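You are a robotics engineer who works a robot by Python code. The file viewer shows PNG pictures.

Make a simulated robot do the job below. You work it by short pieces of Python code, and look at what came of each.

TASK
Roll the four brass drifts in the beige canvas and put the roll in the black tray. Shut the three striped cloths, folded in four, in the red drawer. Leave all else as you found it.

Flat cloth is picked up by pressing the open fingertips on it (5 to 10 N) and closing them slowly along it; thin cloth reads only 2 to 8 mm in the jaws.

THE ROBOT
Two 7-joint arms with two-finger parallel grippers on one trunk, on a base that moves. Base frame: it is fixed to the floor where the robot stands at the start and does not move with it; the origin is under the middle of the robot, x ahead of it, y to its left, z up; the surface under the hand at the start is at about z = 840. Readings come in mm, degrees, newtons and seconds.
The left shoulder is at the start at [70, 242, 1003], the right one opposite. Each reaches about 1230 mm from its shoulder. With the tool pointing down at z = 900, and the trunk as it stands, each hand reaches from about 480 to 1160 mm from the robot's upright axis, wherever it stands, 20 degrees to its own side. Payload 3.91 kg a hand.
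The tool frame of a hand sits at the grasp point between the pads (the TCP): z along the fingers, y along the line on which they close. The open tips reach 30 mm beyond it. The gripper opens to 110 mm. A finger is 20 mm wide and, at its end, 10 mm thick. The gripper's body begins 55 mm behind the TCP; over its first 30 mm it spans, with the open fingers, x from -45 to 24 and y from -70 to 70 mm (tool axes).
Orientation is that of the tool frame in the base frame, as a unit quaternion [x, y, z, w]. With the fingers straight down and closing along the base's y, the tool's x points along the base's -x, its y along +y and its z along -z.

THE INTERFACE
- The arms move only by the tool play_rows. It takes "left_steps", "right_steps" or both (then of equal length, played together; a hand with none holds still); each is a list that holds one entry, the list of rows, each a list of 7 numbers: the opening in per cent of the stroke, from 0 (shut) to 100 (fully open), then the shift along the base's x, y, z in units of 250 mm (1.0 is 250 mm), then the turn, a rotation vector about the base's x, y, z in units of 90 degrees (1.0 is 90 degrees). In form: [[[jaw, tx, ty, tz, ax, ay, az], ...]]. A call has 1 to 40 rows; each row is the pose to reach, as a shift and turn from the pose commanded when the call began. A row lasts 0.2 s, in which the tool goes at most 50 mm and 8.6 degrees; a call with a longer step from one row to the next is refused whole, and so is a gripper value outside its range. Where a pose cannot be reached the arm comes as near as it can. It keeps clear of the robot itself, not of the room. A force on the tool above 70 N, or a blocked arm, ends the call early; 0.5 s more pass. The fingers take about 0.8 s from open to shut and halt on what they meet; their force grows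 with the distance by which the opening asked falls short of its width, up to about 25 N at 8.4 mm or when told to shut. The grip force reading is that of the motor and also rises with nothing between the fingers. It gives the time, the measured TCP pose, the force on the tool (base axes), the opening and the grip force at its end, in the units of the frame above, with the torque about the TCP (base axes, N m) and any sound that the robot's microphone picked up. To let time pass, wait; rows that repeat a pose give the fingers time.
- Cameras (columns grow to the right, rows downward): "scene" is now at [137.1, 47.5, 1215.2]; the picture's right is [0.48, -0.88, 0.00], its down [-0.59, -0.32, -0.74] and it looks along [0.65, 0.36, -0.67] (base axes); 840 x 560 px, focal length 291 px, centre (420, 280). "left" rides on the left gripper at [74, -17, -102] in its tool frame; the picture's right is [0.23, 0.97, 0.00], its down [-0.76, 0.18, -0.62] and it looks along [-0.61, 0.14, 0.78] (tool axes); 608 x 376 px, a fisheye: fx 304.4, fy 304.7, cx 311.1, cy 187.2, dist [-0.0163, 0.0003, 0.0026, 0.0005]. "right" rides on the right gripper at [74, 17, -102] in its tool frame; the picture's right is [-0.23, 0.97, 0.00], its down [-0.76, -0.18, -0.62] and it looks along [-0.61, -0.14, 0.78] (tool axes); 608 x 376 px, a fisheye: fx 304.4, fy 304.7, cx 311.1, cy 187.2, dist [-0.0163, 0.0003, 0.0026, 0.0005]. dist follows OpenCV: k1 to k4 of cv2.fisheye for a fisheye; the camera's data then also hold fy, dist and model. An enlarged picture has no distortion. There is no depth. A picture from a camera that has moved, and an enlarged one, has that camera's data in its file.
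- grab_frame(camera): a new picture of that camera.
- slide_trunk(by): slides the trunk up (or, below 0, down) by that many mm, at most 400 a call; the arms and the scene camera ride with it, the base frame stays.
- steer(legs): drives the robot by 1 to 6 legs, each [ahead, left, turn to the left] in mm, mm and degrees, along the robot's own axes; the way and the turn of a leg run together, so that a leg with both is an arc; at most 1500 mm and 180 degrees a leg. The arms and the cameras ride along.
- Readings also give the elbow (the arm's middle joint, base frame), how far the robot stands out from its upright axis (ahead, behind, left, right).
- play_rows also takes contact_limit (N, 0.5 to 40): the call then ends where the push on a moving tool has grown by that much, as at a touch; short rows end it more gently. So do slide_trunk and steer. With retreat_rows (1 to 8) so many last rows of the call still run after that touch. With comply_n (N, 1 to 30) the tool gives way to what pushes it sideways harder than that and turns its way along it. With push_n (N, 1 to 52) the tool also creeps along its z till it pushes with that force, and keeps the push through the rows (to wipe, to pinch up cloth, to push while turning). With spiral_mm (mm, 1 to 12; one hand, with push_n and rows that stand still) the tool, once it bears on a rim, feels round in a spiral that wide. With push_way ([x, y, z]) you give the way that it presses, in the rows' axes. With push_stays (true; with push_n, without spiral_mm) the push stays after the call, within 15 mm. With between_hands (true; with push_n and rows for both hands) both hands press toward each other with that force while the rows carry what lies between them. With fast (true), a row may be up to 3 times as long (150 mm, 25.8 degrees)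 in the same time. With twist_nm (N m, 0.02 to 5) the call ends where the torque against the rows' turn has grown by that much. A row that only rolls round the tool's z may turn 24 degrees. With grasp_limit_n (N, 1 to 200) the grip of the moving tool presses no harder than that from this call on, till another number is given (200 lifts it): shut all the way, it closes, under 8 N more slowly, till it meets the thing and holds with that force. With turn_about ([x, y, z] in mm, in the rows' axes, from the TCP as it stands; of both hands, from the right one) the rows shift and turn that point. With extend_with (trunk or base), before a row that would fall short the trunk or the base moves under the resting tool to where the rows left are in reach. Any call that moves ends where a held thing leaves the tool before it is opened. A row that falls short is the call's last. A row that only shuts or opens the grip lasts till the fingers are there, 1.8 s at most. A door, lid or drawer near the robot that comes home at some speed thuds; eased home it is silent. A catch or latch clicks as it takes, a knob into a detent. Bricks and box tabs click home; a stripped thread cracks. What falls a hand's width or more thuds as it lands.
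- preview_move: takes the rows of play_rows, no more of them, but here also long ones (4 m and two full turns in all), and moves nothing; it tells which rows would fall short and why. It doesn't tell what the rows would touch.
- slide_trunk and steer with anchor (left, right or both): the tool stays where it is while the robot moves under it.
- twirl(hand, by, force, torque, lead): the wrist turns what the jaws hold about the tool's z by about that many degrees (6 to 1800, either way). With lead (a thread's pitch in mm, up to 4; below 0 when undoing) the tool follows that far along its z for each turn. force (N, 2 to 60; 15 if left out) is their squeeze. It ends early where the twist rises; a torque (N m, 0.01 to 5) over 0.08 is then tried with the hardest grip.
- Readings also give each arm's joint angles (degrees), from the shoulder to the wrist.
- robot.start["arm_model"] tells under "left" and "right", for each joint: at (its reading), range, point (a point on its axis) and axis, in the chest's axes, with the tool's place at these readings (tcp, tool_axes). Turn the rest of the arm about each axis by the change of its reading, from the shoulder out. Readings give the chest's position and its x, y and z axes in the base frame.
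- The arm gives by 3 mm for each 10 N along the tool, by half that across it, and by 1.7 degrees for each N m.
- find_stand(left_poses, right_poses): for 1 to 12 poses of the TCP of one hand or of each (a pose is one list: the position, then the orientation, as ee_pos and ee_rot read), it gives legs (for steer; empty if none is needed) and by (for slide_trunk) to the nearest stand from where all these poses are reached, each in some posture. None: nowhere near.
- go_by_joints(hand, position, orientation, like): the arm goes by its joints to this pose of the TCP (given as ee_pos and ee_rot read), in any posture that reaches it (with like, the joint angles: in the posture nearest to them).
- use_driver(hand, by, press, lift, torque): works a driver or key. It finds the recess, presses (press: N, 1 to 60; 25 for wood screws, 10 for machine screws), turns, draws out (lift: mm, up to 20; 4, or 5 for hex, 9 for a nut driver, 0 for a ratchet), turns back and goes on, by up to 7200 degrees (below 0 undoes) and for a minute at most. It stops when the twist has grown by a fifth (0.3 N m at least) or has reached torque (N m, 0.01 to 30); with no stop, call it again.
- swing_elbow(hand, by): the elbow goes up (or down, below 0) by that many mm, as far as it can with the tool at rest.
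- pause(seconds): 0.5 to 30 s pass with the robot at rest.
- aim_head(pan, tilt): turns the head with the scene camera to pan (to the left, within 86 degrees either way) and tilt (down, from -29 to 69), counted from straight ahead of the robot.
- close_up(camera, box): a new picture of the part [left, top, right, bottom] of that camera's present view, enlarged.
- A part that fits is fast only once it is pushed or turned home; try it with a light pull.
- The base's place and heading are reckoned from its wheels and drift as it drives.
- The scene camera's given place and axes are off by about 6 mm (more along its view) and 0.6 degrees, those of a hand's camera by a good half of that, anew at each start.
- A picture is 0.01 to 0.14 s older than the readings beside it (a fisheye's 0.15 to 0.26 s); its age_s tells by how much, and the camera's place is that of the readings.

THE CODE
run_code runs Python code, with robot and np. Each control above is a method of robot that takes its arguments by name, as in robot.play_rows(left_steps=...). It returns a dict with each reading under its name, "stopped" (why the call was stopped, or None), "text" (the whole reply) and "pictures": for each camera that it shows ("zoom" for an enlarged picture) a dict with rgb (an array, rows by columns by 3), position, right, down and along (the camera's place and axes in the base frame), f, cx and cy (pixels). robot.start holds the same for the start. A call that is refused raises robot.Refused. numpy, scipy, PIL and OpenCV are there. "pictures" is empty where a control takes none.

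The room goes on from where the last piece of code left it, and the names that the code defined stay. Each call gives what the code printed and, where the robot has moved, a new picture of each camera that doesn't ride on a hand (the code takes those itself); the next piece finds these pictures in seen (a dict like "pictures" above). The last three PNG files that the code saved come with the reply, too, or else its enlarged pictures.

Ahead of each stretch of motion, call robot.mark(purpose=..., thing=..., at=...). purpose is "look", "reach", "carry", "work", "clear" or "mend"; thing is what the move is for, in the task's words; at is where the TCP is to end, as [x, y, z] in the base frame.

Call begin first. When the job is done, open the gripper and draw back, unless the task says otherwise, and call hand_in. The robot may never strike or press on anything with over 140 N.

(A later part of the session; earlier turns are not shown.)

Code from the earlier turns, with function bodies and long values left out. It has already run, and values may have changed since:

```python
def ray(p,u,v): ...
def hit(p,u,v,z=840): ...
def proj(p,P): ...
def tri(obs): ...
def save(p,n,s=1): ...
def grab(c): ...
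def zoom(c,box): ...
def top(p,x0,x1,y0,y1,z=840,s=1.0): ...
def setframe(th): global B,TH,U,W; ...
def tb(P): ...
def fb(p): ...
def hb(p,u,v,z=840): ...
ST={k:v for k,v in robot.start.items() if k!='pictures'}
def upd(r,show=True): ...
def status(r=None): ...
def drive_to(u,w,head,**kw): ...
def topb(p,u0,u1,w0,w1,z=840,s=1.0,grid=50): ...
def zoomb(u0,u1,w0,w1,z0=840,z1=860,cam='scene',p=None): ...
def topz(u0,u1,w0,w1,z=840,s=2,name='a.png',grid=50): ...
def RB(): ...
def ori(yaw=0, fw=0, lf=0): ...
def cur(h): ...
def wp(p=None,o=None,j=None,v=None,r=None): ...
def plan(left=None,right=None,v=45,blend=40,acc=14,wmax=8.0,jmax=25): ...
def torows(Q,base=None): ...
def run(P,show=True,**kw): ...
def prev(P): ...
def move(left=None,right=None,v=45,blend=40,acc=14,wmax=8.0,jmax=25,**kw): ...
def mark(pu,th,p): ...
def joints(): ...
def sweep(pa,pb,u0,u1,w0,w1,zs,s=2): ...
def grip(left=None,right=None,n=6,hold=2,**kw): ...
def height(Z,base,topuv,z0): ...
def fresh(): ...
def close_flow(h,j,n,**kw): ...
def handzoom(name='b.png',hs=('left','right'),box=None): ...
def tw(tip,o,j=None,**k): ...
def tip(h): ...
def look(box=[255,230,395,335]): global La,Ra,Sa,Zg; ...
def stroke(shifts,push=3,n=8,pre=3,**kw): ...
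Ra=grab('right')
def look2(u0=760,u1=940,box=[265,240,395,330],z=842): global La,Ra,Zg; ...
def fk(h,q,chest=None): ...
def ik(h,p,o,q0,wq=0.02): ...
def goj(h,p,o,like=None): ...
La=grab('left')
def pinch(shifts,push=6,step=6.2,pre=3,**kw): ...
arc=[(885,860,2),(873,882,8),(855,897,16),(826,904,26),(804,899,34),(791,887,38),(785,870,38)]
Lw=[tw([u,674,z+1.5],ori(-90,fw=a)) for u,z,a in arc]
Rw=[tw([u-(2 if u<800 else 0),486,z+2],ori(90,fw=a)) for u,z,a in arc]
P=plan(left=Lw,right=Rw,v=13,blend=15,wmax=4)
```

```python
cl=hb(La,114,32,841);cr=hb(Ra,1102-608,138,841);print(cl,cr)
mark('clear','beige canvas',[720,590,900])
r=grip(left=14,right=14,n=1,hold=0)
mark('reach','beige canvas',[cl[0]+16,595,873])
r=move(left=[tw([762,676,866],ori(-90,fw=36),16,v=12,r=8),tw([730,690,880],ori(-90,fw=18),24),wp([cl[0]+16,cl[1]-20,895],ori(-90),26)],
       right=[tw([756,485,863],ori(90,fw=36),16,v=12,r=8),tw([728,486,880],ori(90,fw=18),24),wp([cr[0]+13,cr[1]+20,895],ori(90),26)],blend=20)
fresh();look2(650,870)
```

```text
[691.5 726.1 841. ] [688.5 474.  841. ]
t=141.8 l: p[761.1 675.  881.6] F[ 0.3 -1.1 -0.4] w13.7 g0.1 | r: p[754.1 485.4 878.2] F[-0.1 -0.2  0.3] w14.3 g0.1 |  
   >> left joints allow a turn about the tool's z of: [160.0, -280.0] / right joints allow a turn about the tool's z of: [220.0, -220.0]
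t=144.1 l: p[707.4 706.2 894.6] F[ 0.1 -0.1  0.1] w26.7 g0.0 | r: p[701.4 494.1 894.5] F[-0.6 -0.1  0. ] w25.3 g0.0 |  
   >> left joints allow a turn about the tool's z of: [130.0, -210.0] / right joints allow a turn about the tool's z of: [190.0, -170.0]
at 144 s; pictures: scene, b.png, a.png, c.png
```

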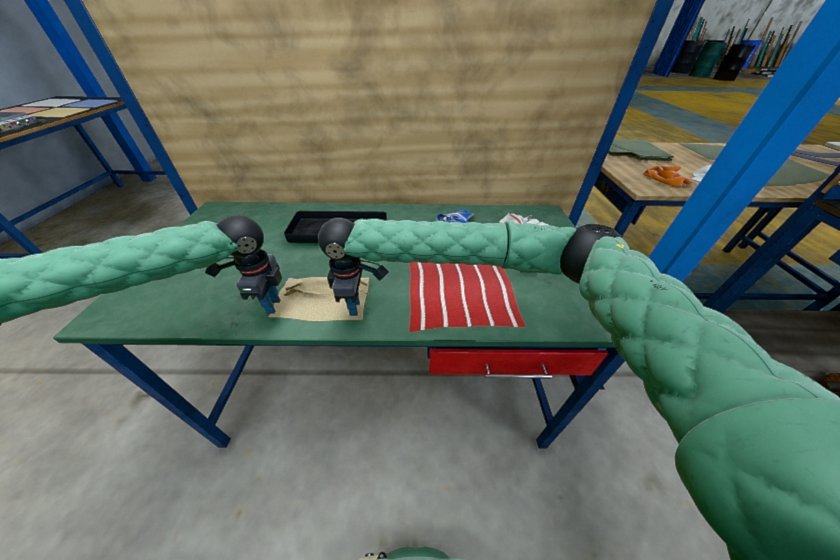

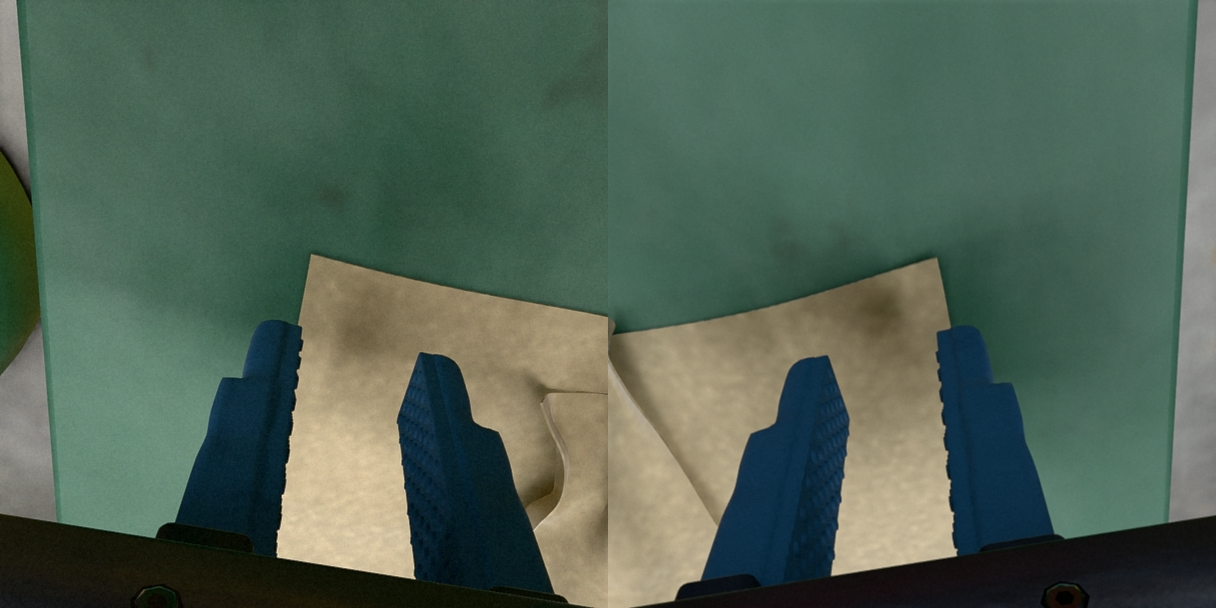

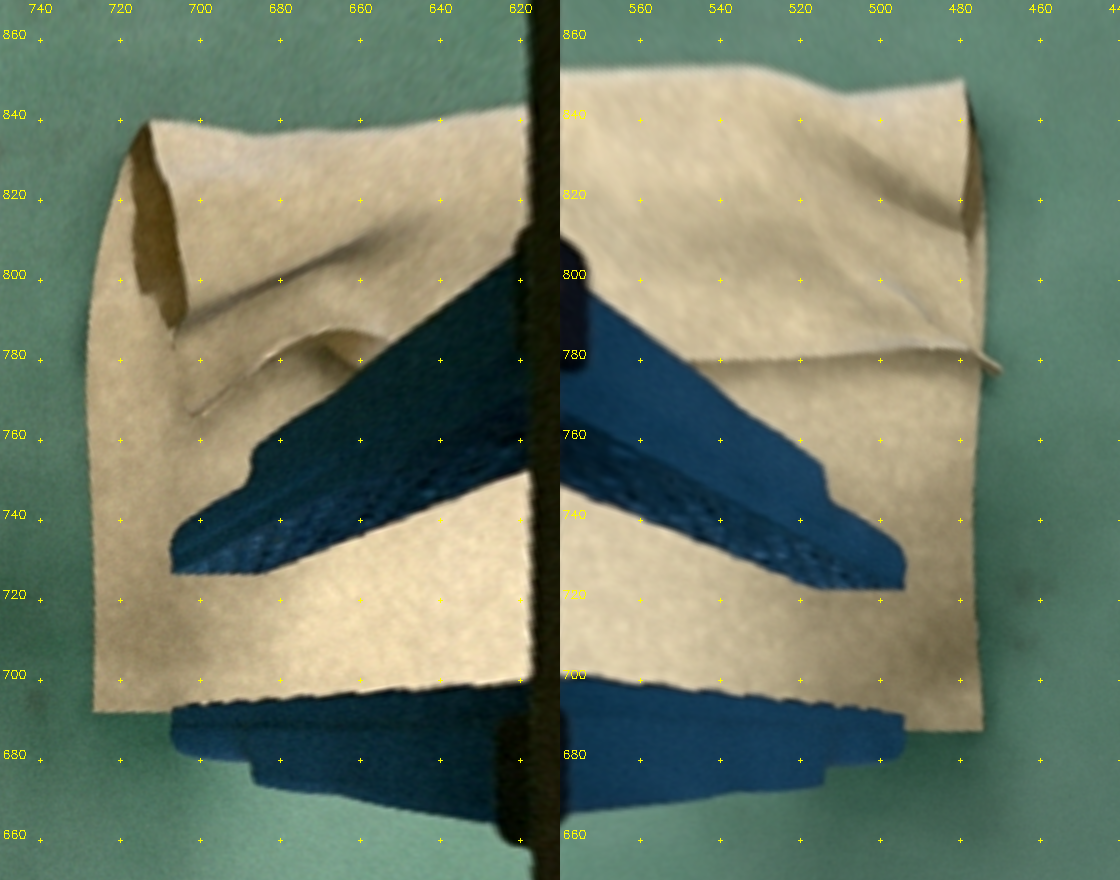

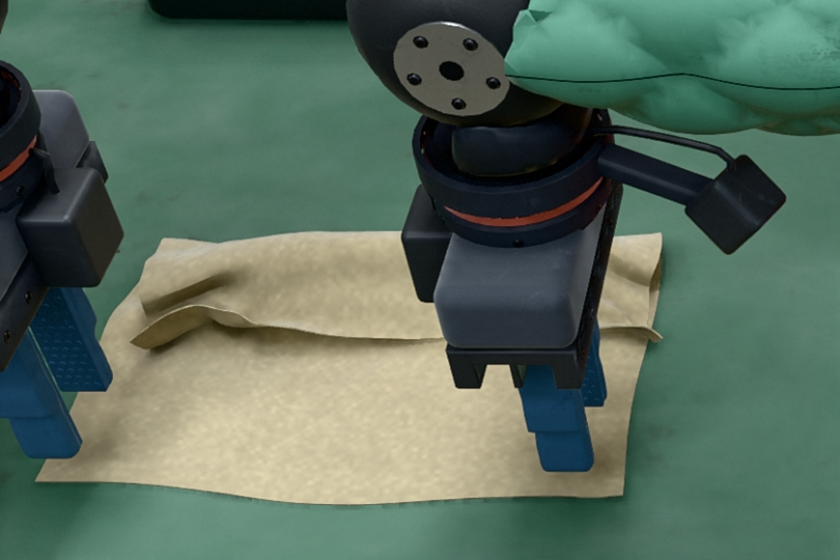

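```python
r=move(left=[wp([710,706,873],ori(-90))],right=[wp([702,494,873.5],ori(90))],v=20)
r=pinch({'left':[0,0,0],'right':[0,0,0]},push=7)
fresh();handzoom();save(zoom('scene',[255,240,395,335]),'c.png')
```

```text
t=145.1 l: p[709.9 705.6 872.2] F[-0.1 -0.2  0. ] w26.7 g0.1 | r: p[702.3 493.7 874.1] F[-0.5 -0.5  0. ] w25.3 g0.1 |  
   >> left joints allow a turn about the tool's z of: [130.0, -210.0] / right joints allow a turn about the tool's z of: [190.0, -170.0]
t=147.0 l: p[710.4 705.6 870.7] F[ 1.5 -0.   6.3] w2.0 g19.2 | r: p[702.5 494.  871.5] F[-0.7 -0.1  7.1] w2.0 g24.2 |  
   >> left joints allow a turn about the tool's z of: [130.0, -210.0] / right joints allow a turn about the tool's z of: [190.0, -170.0]
at 147 s; pictures: scene, b.png, c.png
```

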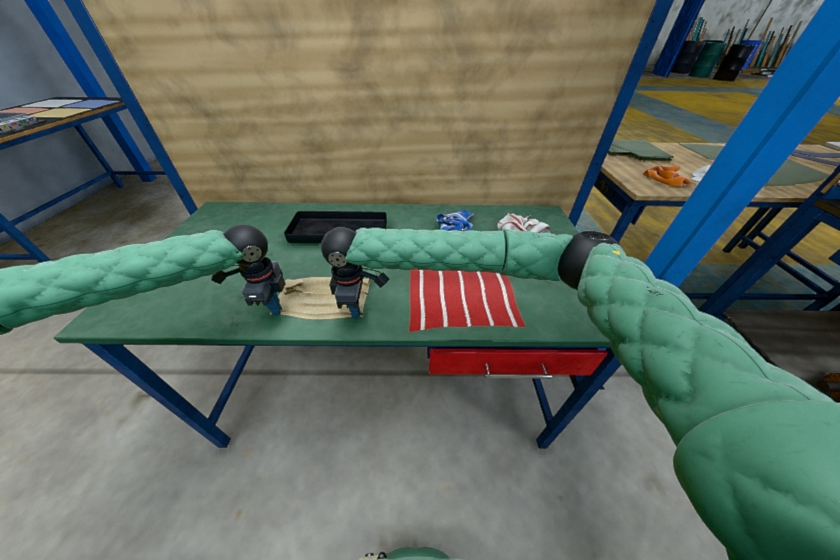

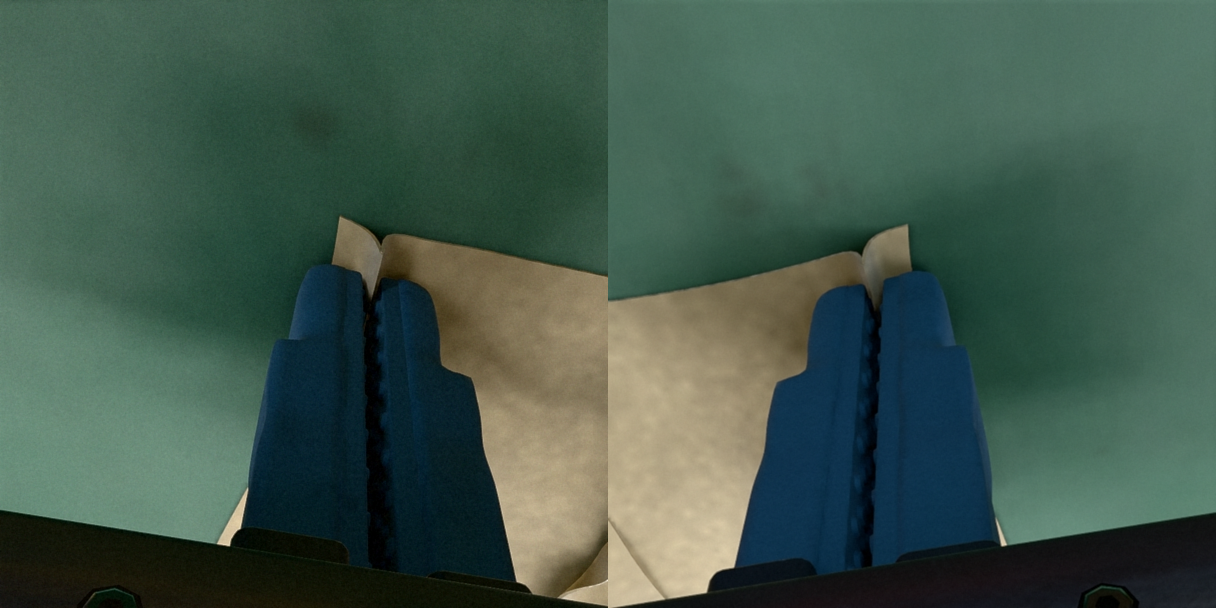

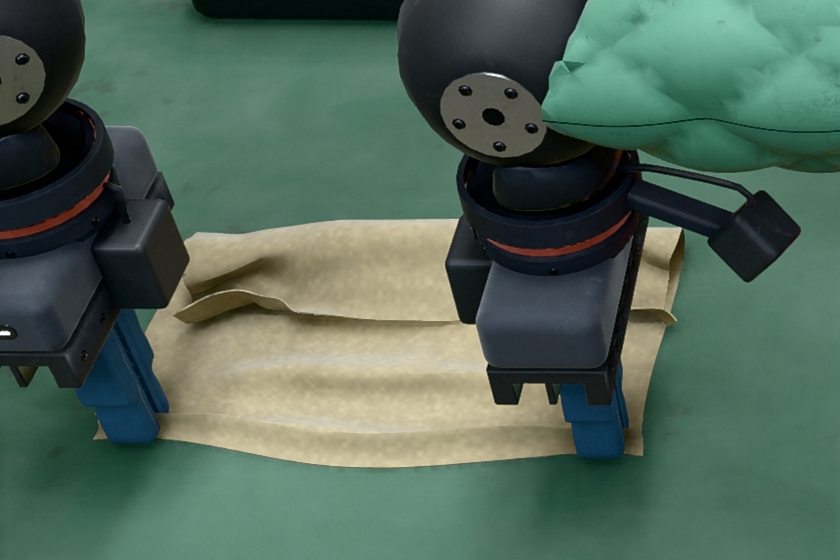

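```python
def arcpts(L):
    return [(795-L*np.cos(np.radians(a)),842+L*np.sin(np.radians(a))) for a in(5,22,42,62,80)]
mark('work','beige canvas',[780,598,965])
Lw=[tw([u,707,z],ori(-90,fw=a)) for (u,z),a in zip(arcpts(97),(0,0,0,-2,-6))]
Rw=[tw([u,492,z],ori(90,fw=a)) for (u,z),a in zip(arcpts(104),(0,0,0,-2,-6))]
r=move(left=Lw,right=Rw,v=16,blend=15)
fresh();print(tip('left'),tip('right'))
look([255,230,395,335]);save(np.hstack([zoom('left',[200,60,470,290])['rgb'],zoom('right',[140,60,410,290])['rgb']]),'a.png')
```

```text
t=149.7 l: p[780.3 707.1 964.6] F[-0.2 -2.4  0. ] w2.0 g19.4 | r: p[780.3 492.7 972.4] F[-0.8  2.3 -0.2] w1.8 g23.5 |  
   >> left joints allow a turn about the tool's z of: [120.0, -220.0] / right joints allow a turn about the tool's z of: [190.0, -150.0]
[777.2 707.2 934.8] [777.  492.9 942.6]
at 150 s; pictures: scene, b.png, c.png, a.png
```

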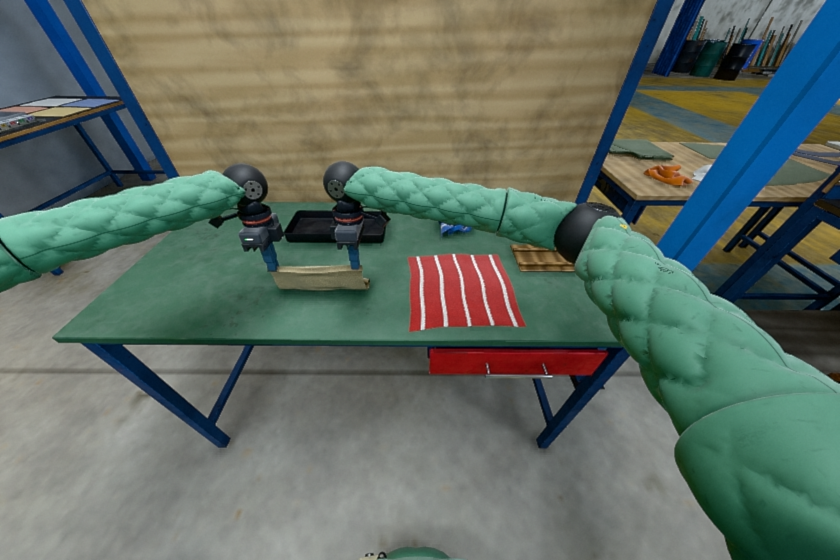

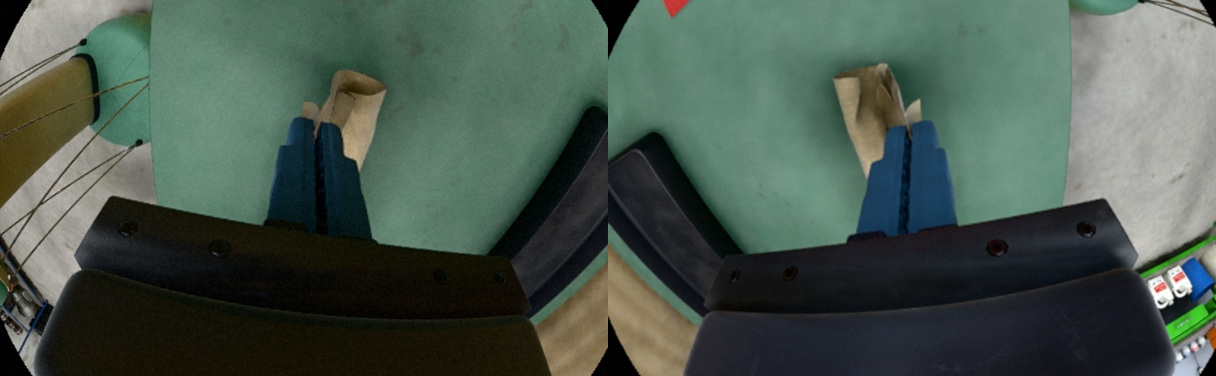

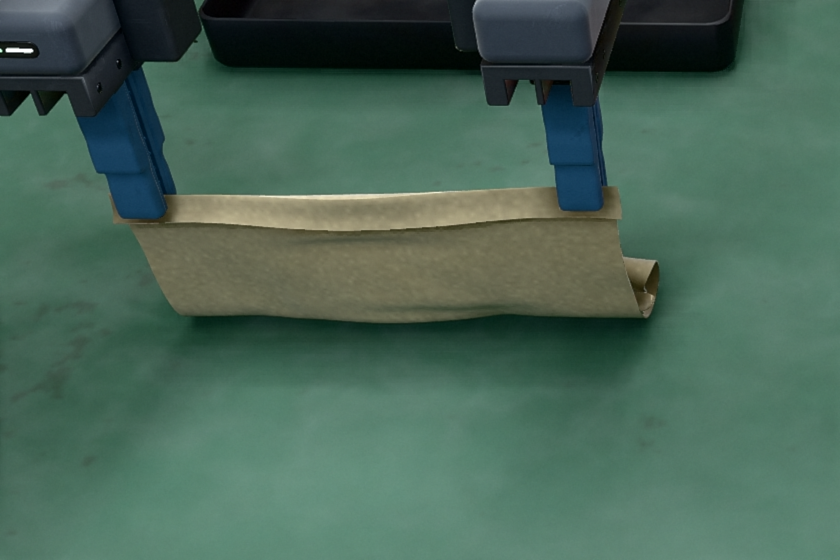

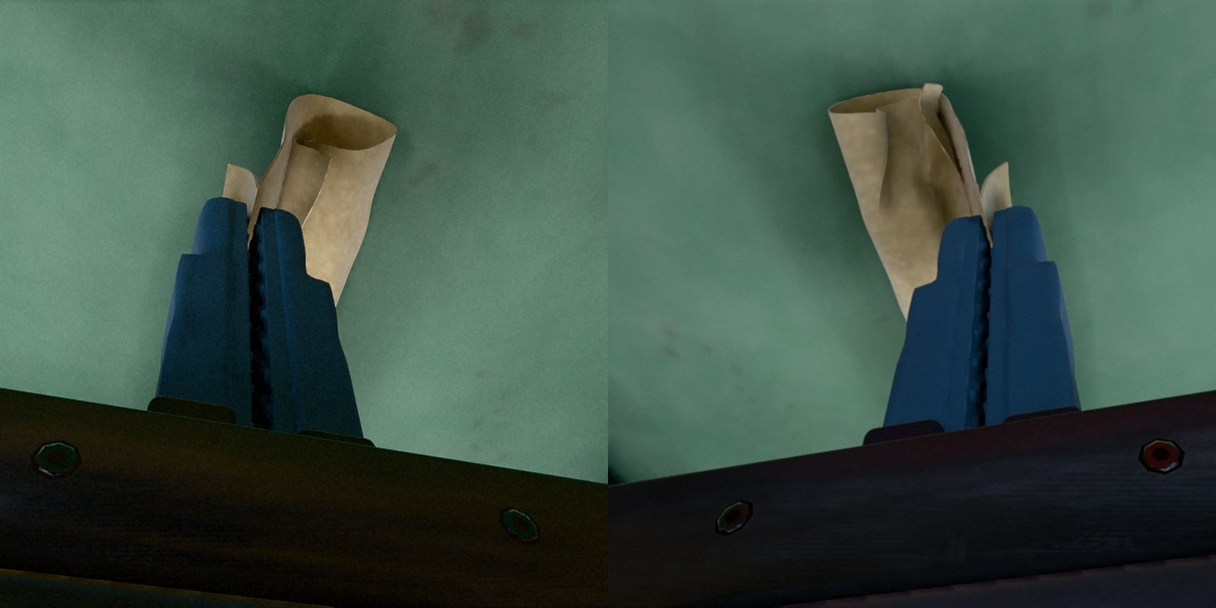

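```python
tl=(-10,-17,-25,-32,-36,-38)
Lw=[tw([u,706.5,z],ori(-90,fw=a)) for (u,z),a in zip([(800,937),(826,930),(848,911),(860,886),(860,866),(853,851)],tl)]
Rw=[tw([u,493,z],ori(90,fw=a)) for (u,z),a in zip([(802,944),(829,937),(853,916),(867,888),(867,865),(859,850)],tl)]
P=plan(left=Lw,right=Rw,v=14,blend=15,wmax=4);prev(P)
mark('work','beige canvas',[875,598,874])
r=run(P);fresh();print(tip('left'),tip('right'))
look([255,230,395,335]);save(np.hstack([zoom('left',[150,30,420,260])['rgb'],zoom('right',[190,30,460,260])['rgb']]),'a.png')
```

```text
15 rows: every row is in reach
t=153.2 l: p[871.6 706.3 875. ] F[-0.8 -1.3  0.7] w2.0 g19.6 | r: p[878.  492.7 873.6] F[-0.7  1.6 -0.1] w2.0 g24.1 |  
   >> left joints allow a turn about the tool's z of: [110.0, -240.0] / right joints allow a turn about the tool's z of: [210.0, -130.0]
[853.2 706.3 851.3] [859.6 492.6 849.9]
at 155 s; pictures: scene, b.png, c.png, a.png
```

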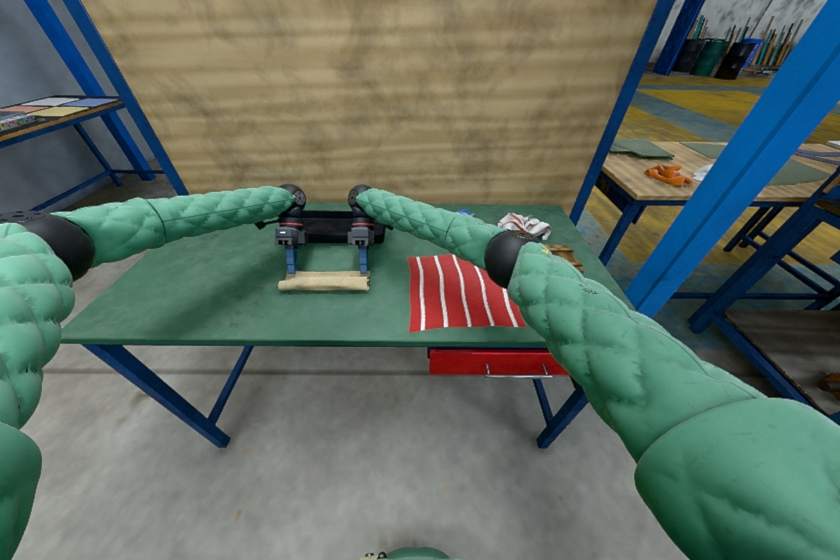

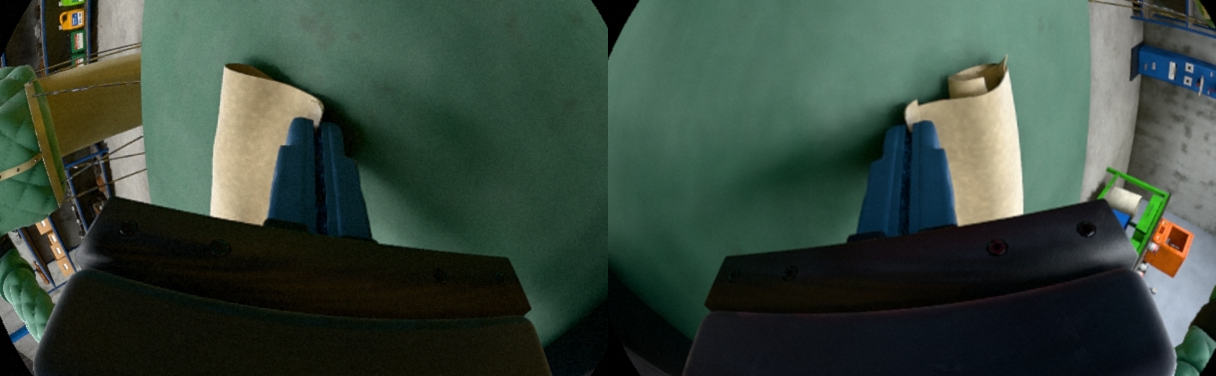

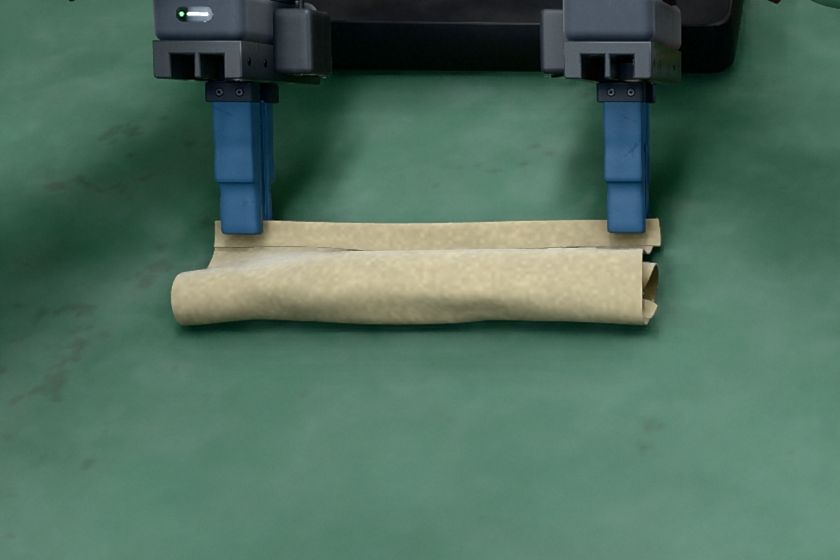

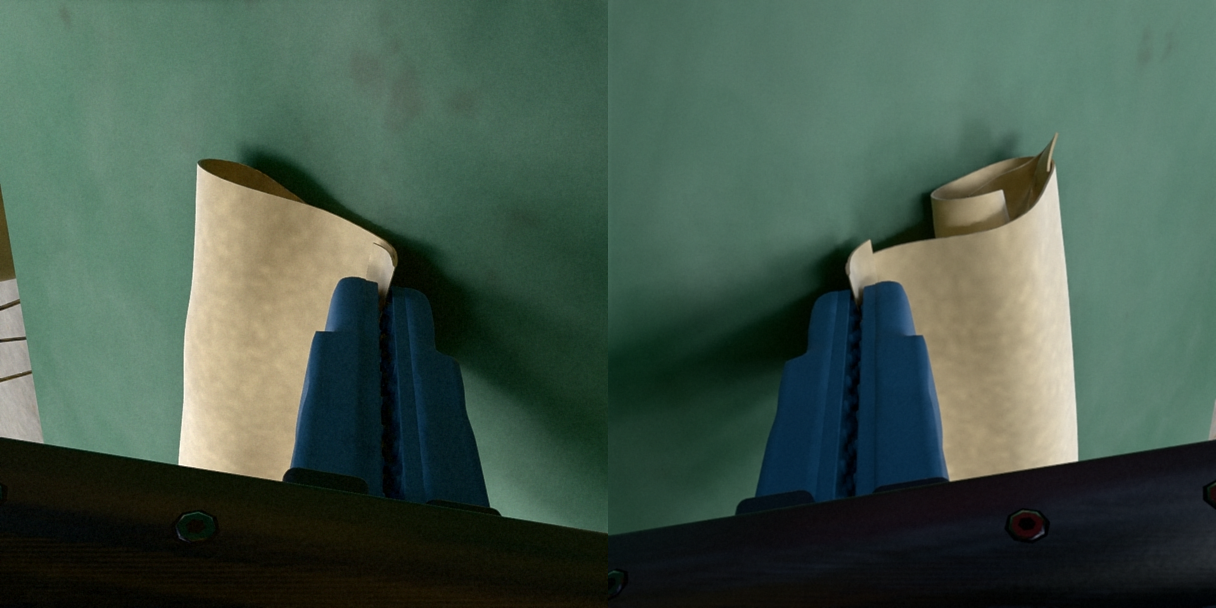

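```python
r=move(left=[tw([859,706,848],ori(-90,fw=-38))],right=[tw([865,493,847.5],ori(90,fw=-38))],v=5)
mark('clear','beige canvas',[900,598,900])
r=grip(left=14,right=14,n=1,hold=0)
mark('reach','roll',[807,597,873])
r=move(left=[tw([878,706,855],ori(-90,fw=-38),16,v=12,r=8),tw([895,720,900],ori(-90,fw=-22),24),wp([800,790,970],ori(-90),26)],
       right=[tw([884,493,855],ori(90,fw=-38),16,v=12,r=8),tw([890,505,900],ori(90,fw=-22),40),wp([808,596,925],ori(90),62)],blend=30)
fresh();Ra=grab('right');save(Ra,'b.png',1.6);save(topb(Ra,740,900,500,720,z=855,s=4,grid=20),'a.png');save(zoom('scene',[255,230,395,335]),'c.png')
```

```text
t=159.2 l: p[877.3 705.7 871.6] F[-1.1 -1.   0.9] w2.0 g19.6 | r: p[882.9 492.9 871. ] F[-2.2  1.8  1.9] w1.8 g24.0 |  
   >> left joints allow a turn about the tool's z of: [110.0, -240.0] / right joints allow a turn about the tool's z of: [210.0, -130.0]
t=159.8 l: p[876.6 705.9 873. ] F[-6.4 -1.9  6.9] w12.5 g0.0 | r: p[881.2 493.  873.8] F[-8.7 -1.1 11.2] w11.2 g0.1 |  
   >> left joints allow a turn about the tool's z of: [110.0, -240.0] / right joints allow a turn about the tool's z of: [210.0, -130.0]
t=162.3 l: p[801.5 789.9 967.8] F[ 0.  -0.5 -0.4] w26.5 g0.1 | r: p[809.6 595.8 922. ] F[-0.4  0.   0.4] w61.6 g0.2 |  
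   >> left joints allow a turn about the tool's z of: [110.0, -220.0] / right joints allow a turn about the tool's z of: [190.0, -150.0]
at 162 s; pictures: scene, b.png, a.png, c.png
```

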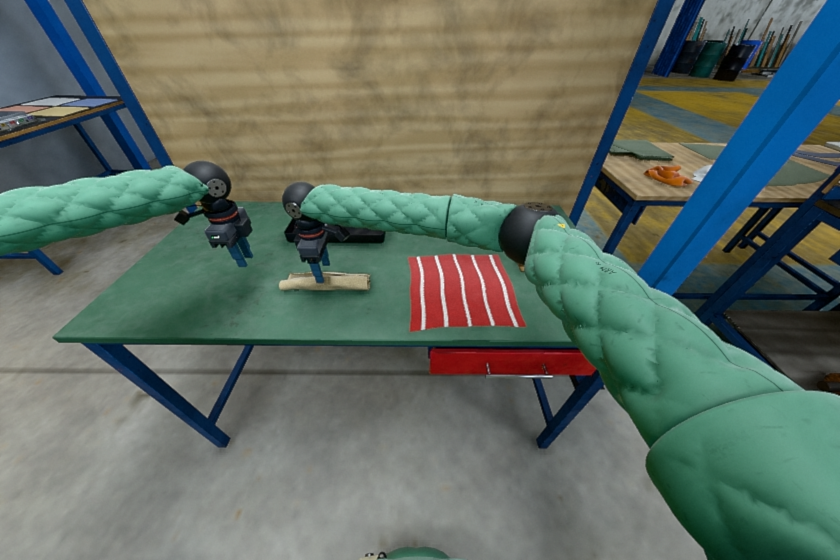

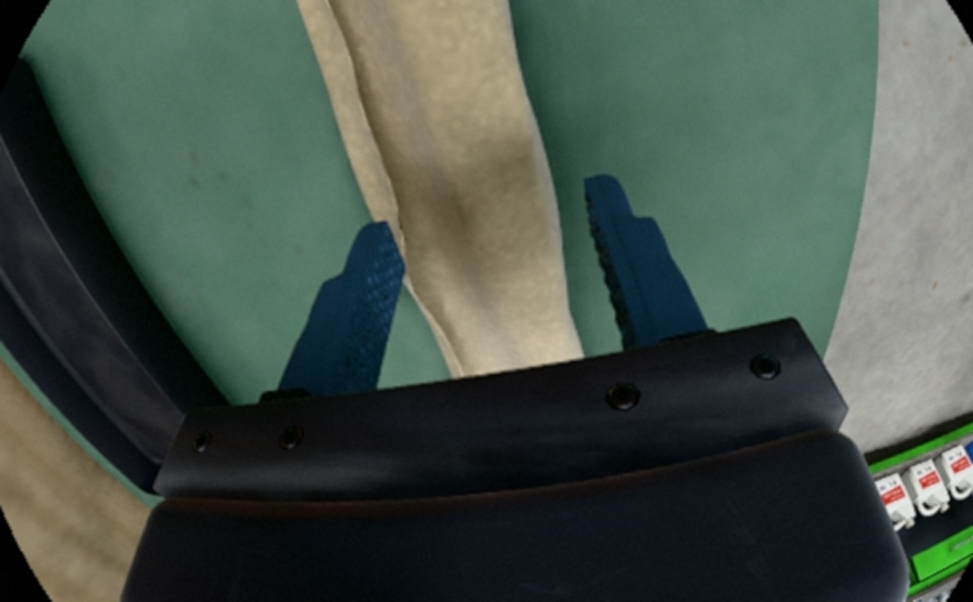

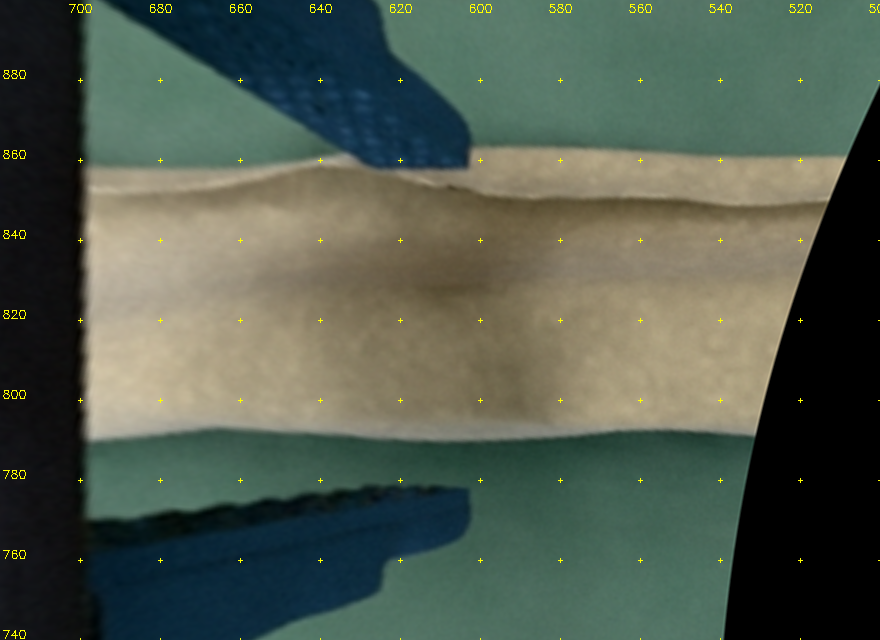

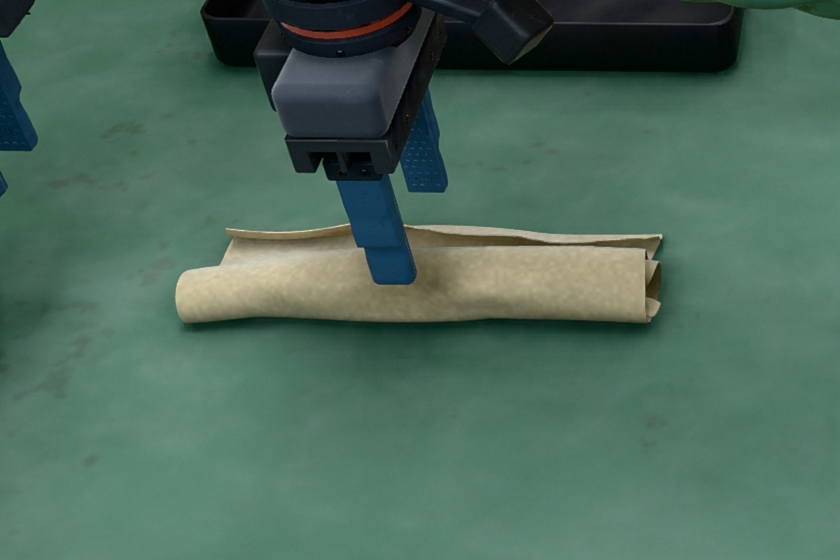

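```python
r=move(right=[wp([807,597,900],ori(90),51),wp([807,597,874])],v=15,blend=5)
r=close_flow('right',0,2)
fresh();Ra=grab('right');save(Ra,'b.png',1.6);save(zoom('scene',[255,230,395,335]),'c.png')
Zt2=topz(1000,1260,420,850,z=882,s=2,name='a.png')
```

```text
t=163.9 l: p[801.4 790.1 967.8] F[-0.  -0.4 -0.4] w26.5 g0.1 | r: p[807.3 596.5 873.8] F[-0.8 -0.   0.3] w50.5 g0.1 |  
   >> right joints allow a turn about the tool's z of: [190.0, -150.0]
t=164.9 l: p[801.3 790.  967.7] F[ 0.2 -0.4 -0.5] w26.5 g0.0 | r: p[807.5 596.5 875. ] F[-1.3 -0.3  4.1] w28.8 g24.6 |  
   >> right joints allow a turn about the tool's z of: [190.0, -150.0]
at 165 s; pictures: scene, b.png, c.png, a.png
```

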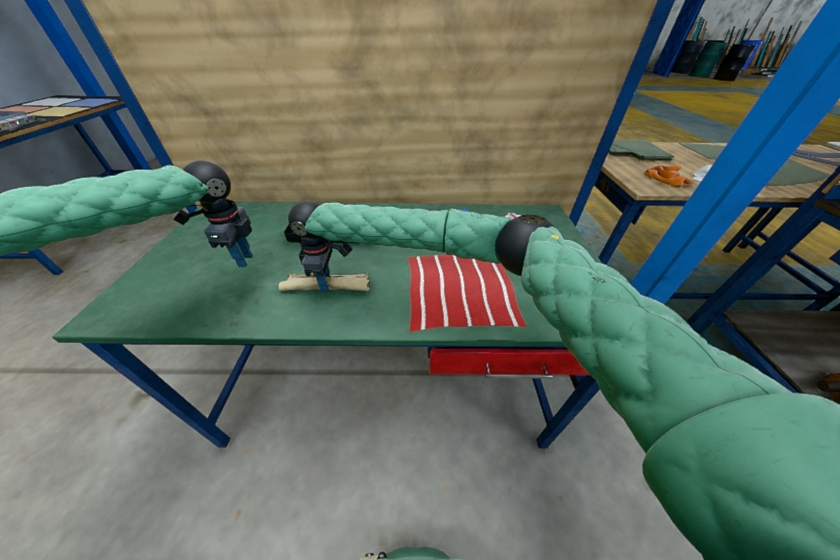

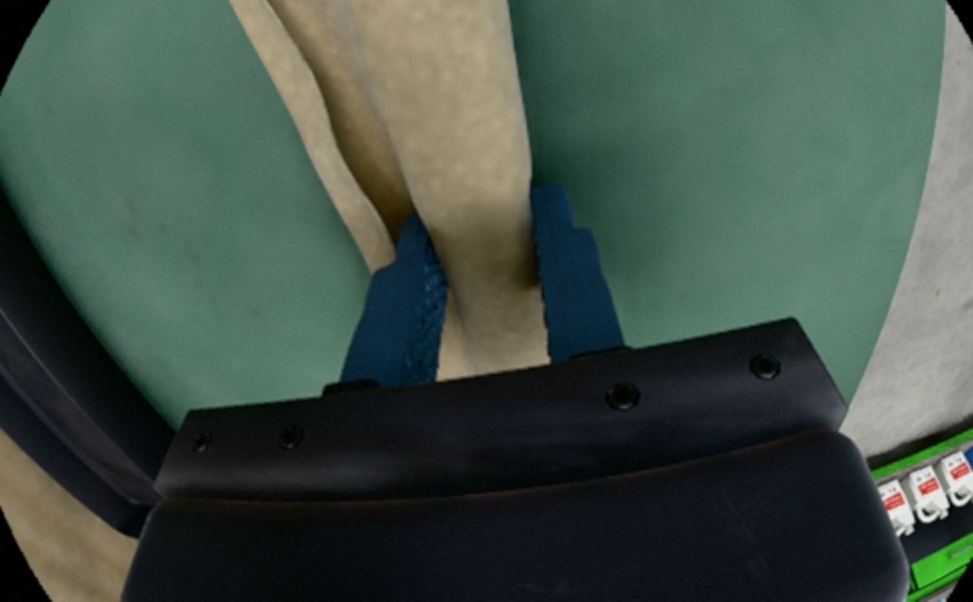

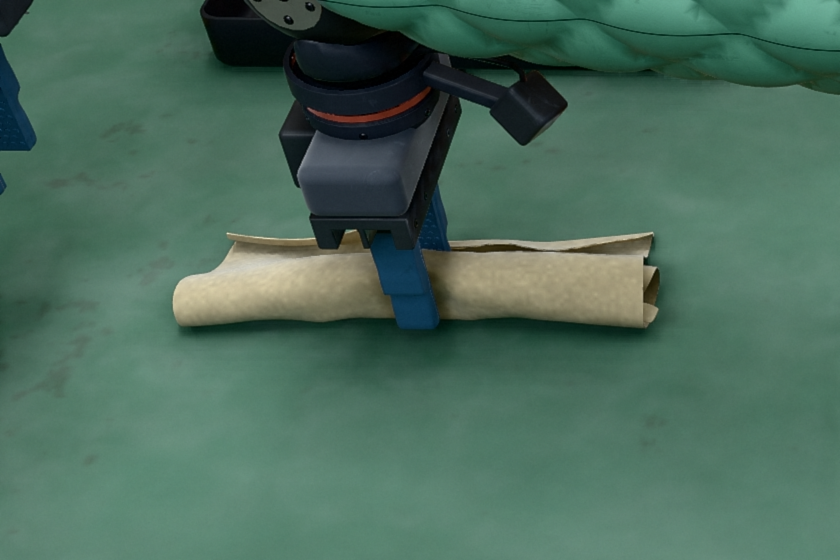

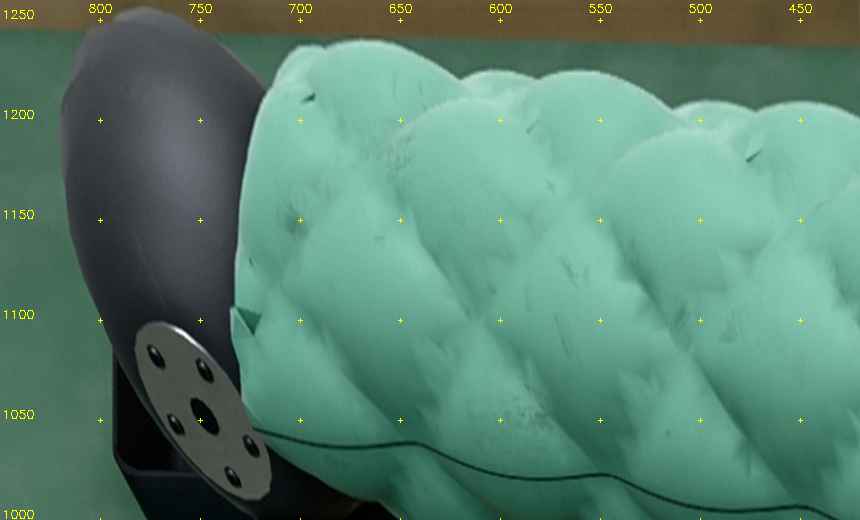

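```python
P=plan(right=[wp([815,597,935]),wp([1075,619,935]),wp([1080,619,900]),wp([1120,619,878])]);prev(P)
def pose7(p,o): return [float(x) for x in np.r_[fb(p),(RB()*o).as_quat()]]
r=robot.find_stand(right_poses=[pose7([1120,619,878],ori(90)),pose7([1075,619,935],ori(90))]);print(r['text'])
print(tb(ST['robot x, y, heading'][:2]+[0]))
```

```text
12 rows: right hand would fall short: row 8, 9, 10, 11, 12 (row 8: joint 2 at its end (1 is at the shoulder); short by 39.0 mm and 0.0 degrees; no clear posture reaches the last pose from here; it does with the base 141.0 mm ahead and 141.0 to the left; with extend_with the robot looks for a place from which the rows are in reach)
legs: [[300.0, 150.0, 0.0]]
by: 0.0
[ 38.3 331.5   0. ]
at 165 s; pictures: scene
```

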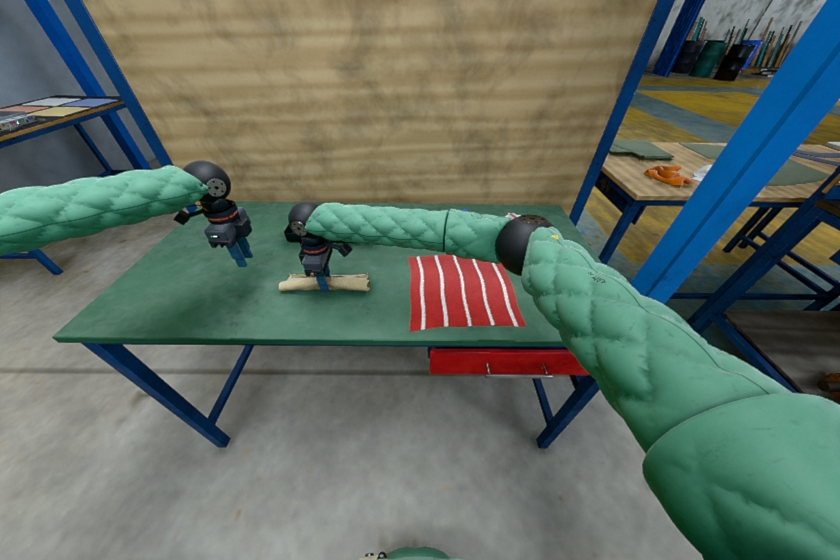

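```python
prev(plan(right=[wp([815,597,935]),wp([905,619,935]),wp([910,619,900]),wp([955,619,878])]))
mark('carry','roll',[1115,619,878])
r=move(right=[wp([808,597,895],v=12,r=10),wp([835,605,945])],v=25)
print(ST['right_torque'])
fresh();La=grab('left');save(np.hstack([La['rgb'],grab('right')['rgb']]),'b.png');save(zoom('scene',[255,210,395,315]),'c.png')
save(zoom('left',[230,150,480,376]),'a.png')
```

```text
9 rows: every row is in reach
t=166.5 l: p[801.5 789.9 967.4] F[-0.  -0.3 -0.3] w26.5 g0.1 | r: p[834.4 604.9 943.6] F[-1.1 -0.6 -7. ] w28.8 g25.1 |  
   >> right joints allow a turn about the tool's z of: [190.0, -150.0]
[0.14, -0.11, -0.01]
at 168 s; pictures: scene, b.png, c.png, a.png
```

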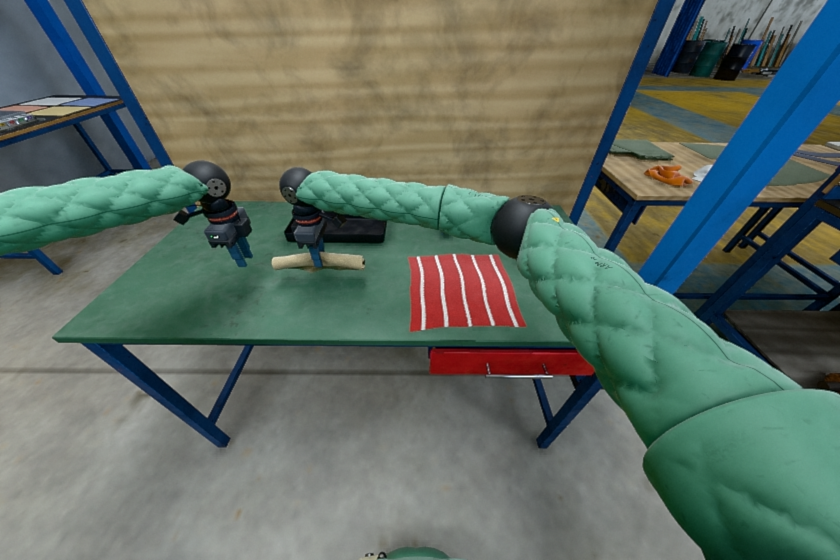

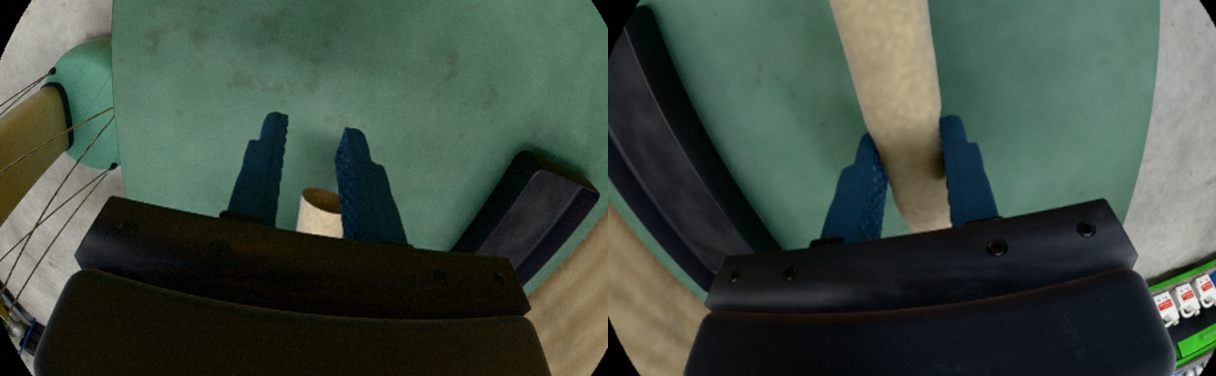

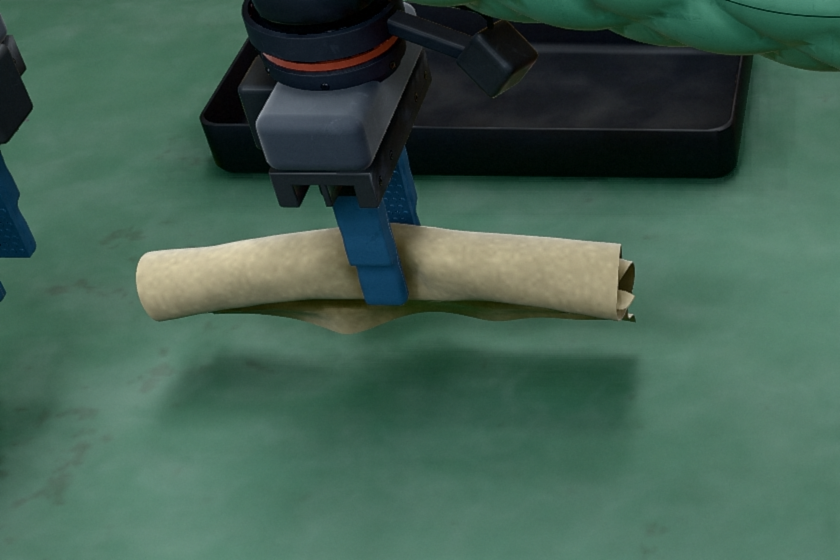

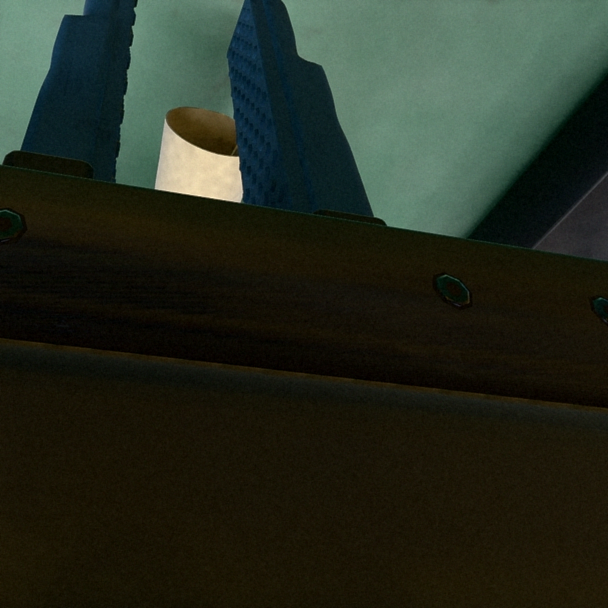

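```python
r=drive_to(208,331.5,19.8)
r=move(right=[wp([1072,612,945],ori(90))],v=25)
fresh();Ra=grab('right');save(Ra,'b.png',1.6);save(topb(Ra,1000,1240,420,830,z=877,s=2.5,grid=20),'a.png')
S3=grab('scene');Zg=zoomb(1000,1220,430,820,840,960);save(Zg,'c.png')
```

```text
leg [169.7   1.2] 0.0
t=175.1 l: p[974.3 787.4 968.9] F[0.2 0.2 0. ] w26.5 g0.0 | r: p[1007.3  602.3  944.8] F[-0.5  0.1 -6.7] w28.7 g24.6 |  
t=176.5 l: p[975.  787.3 968.4] F[ 0.   0.  -0.1] w26.5 g0.0 | r: p[1073.3  611.2  944. ] F[-0.4 -0.  -6.5] w28.7 g24.7 |  
   >> right joints allow a turn about the tool's z of: [200.0, -140.0]
at 178 s; pictures: scene, b.png, a.png, c.png
```

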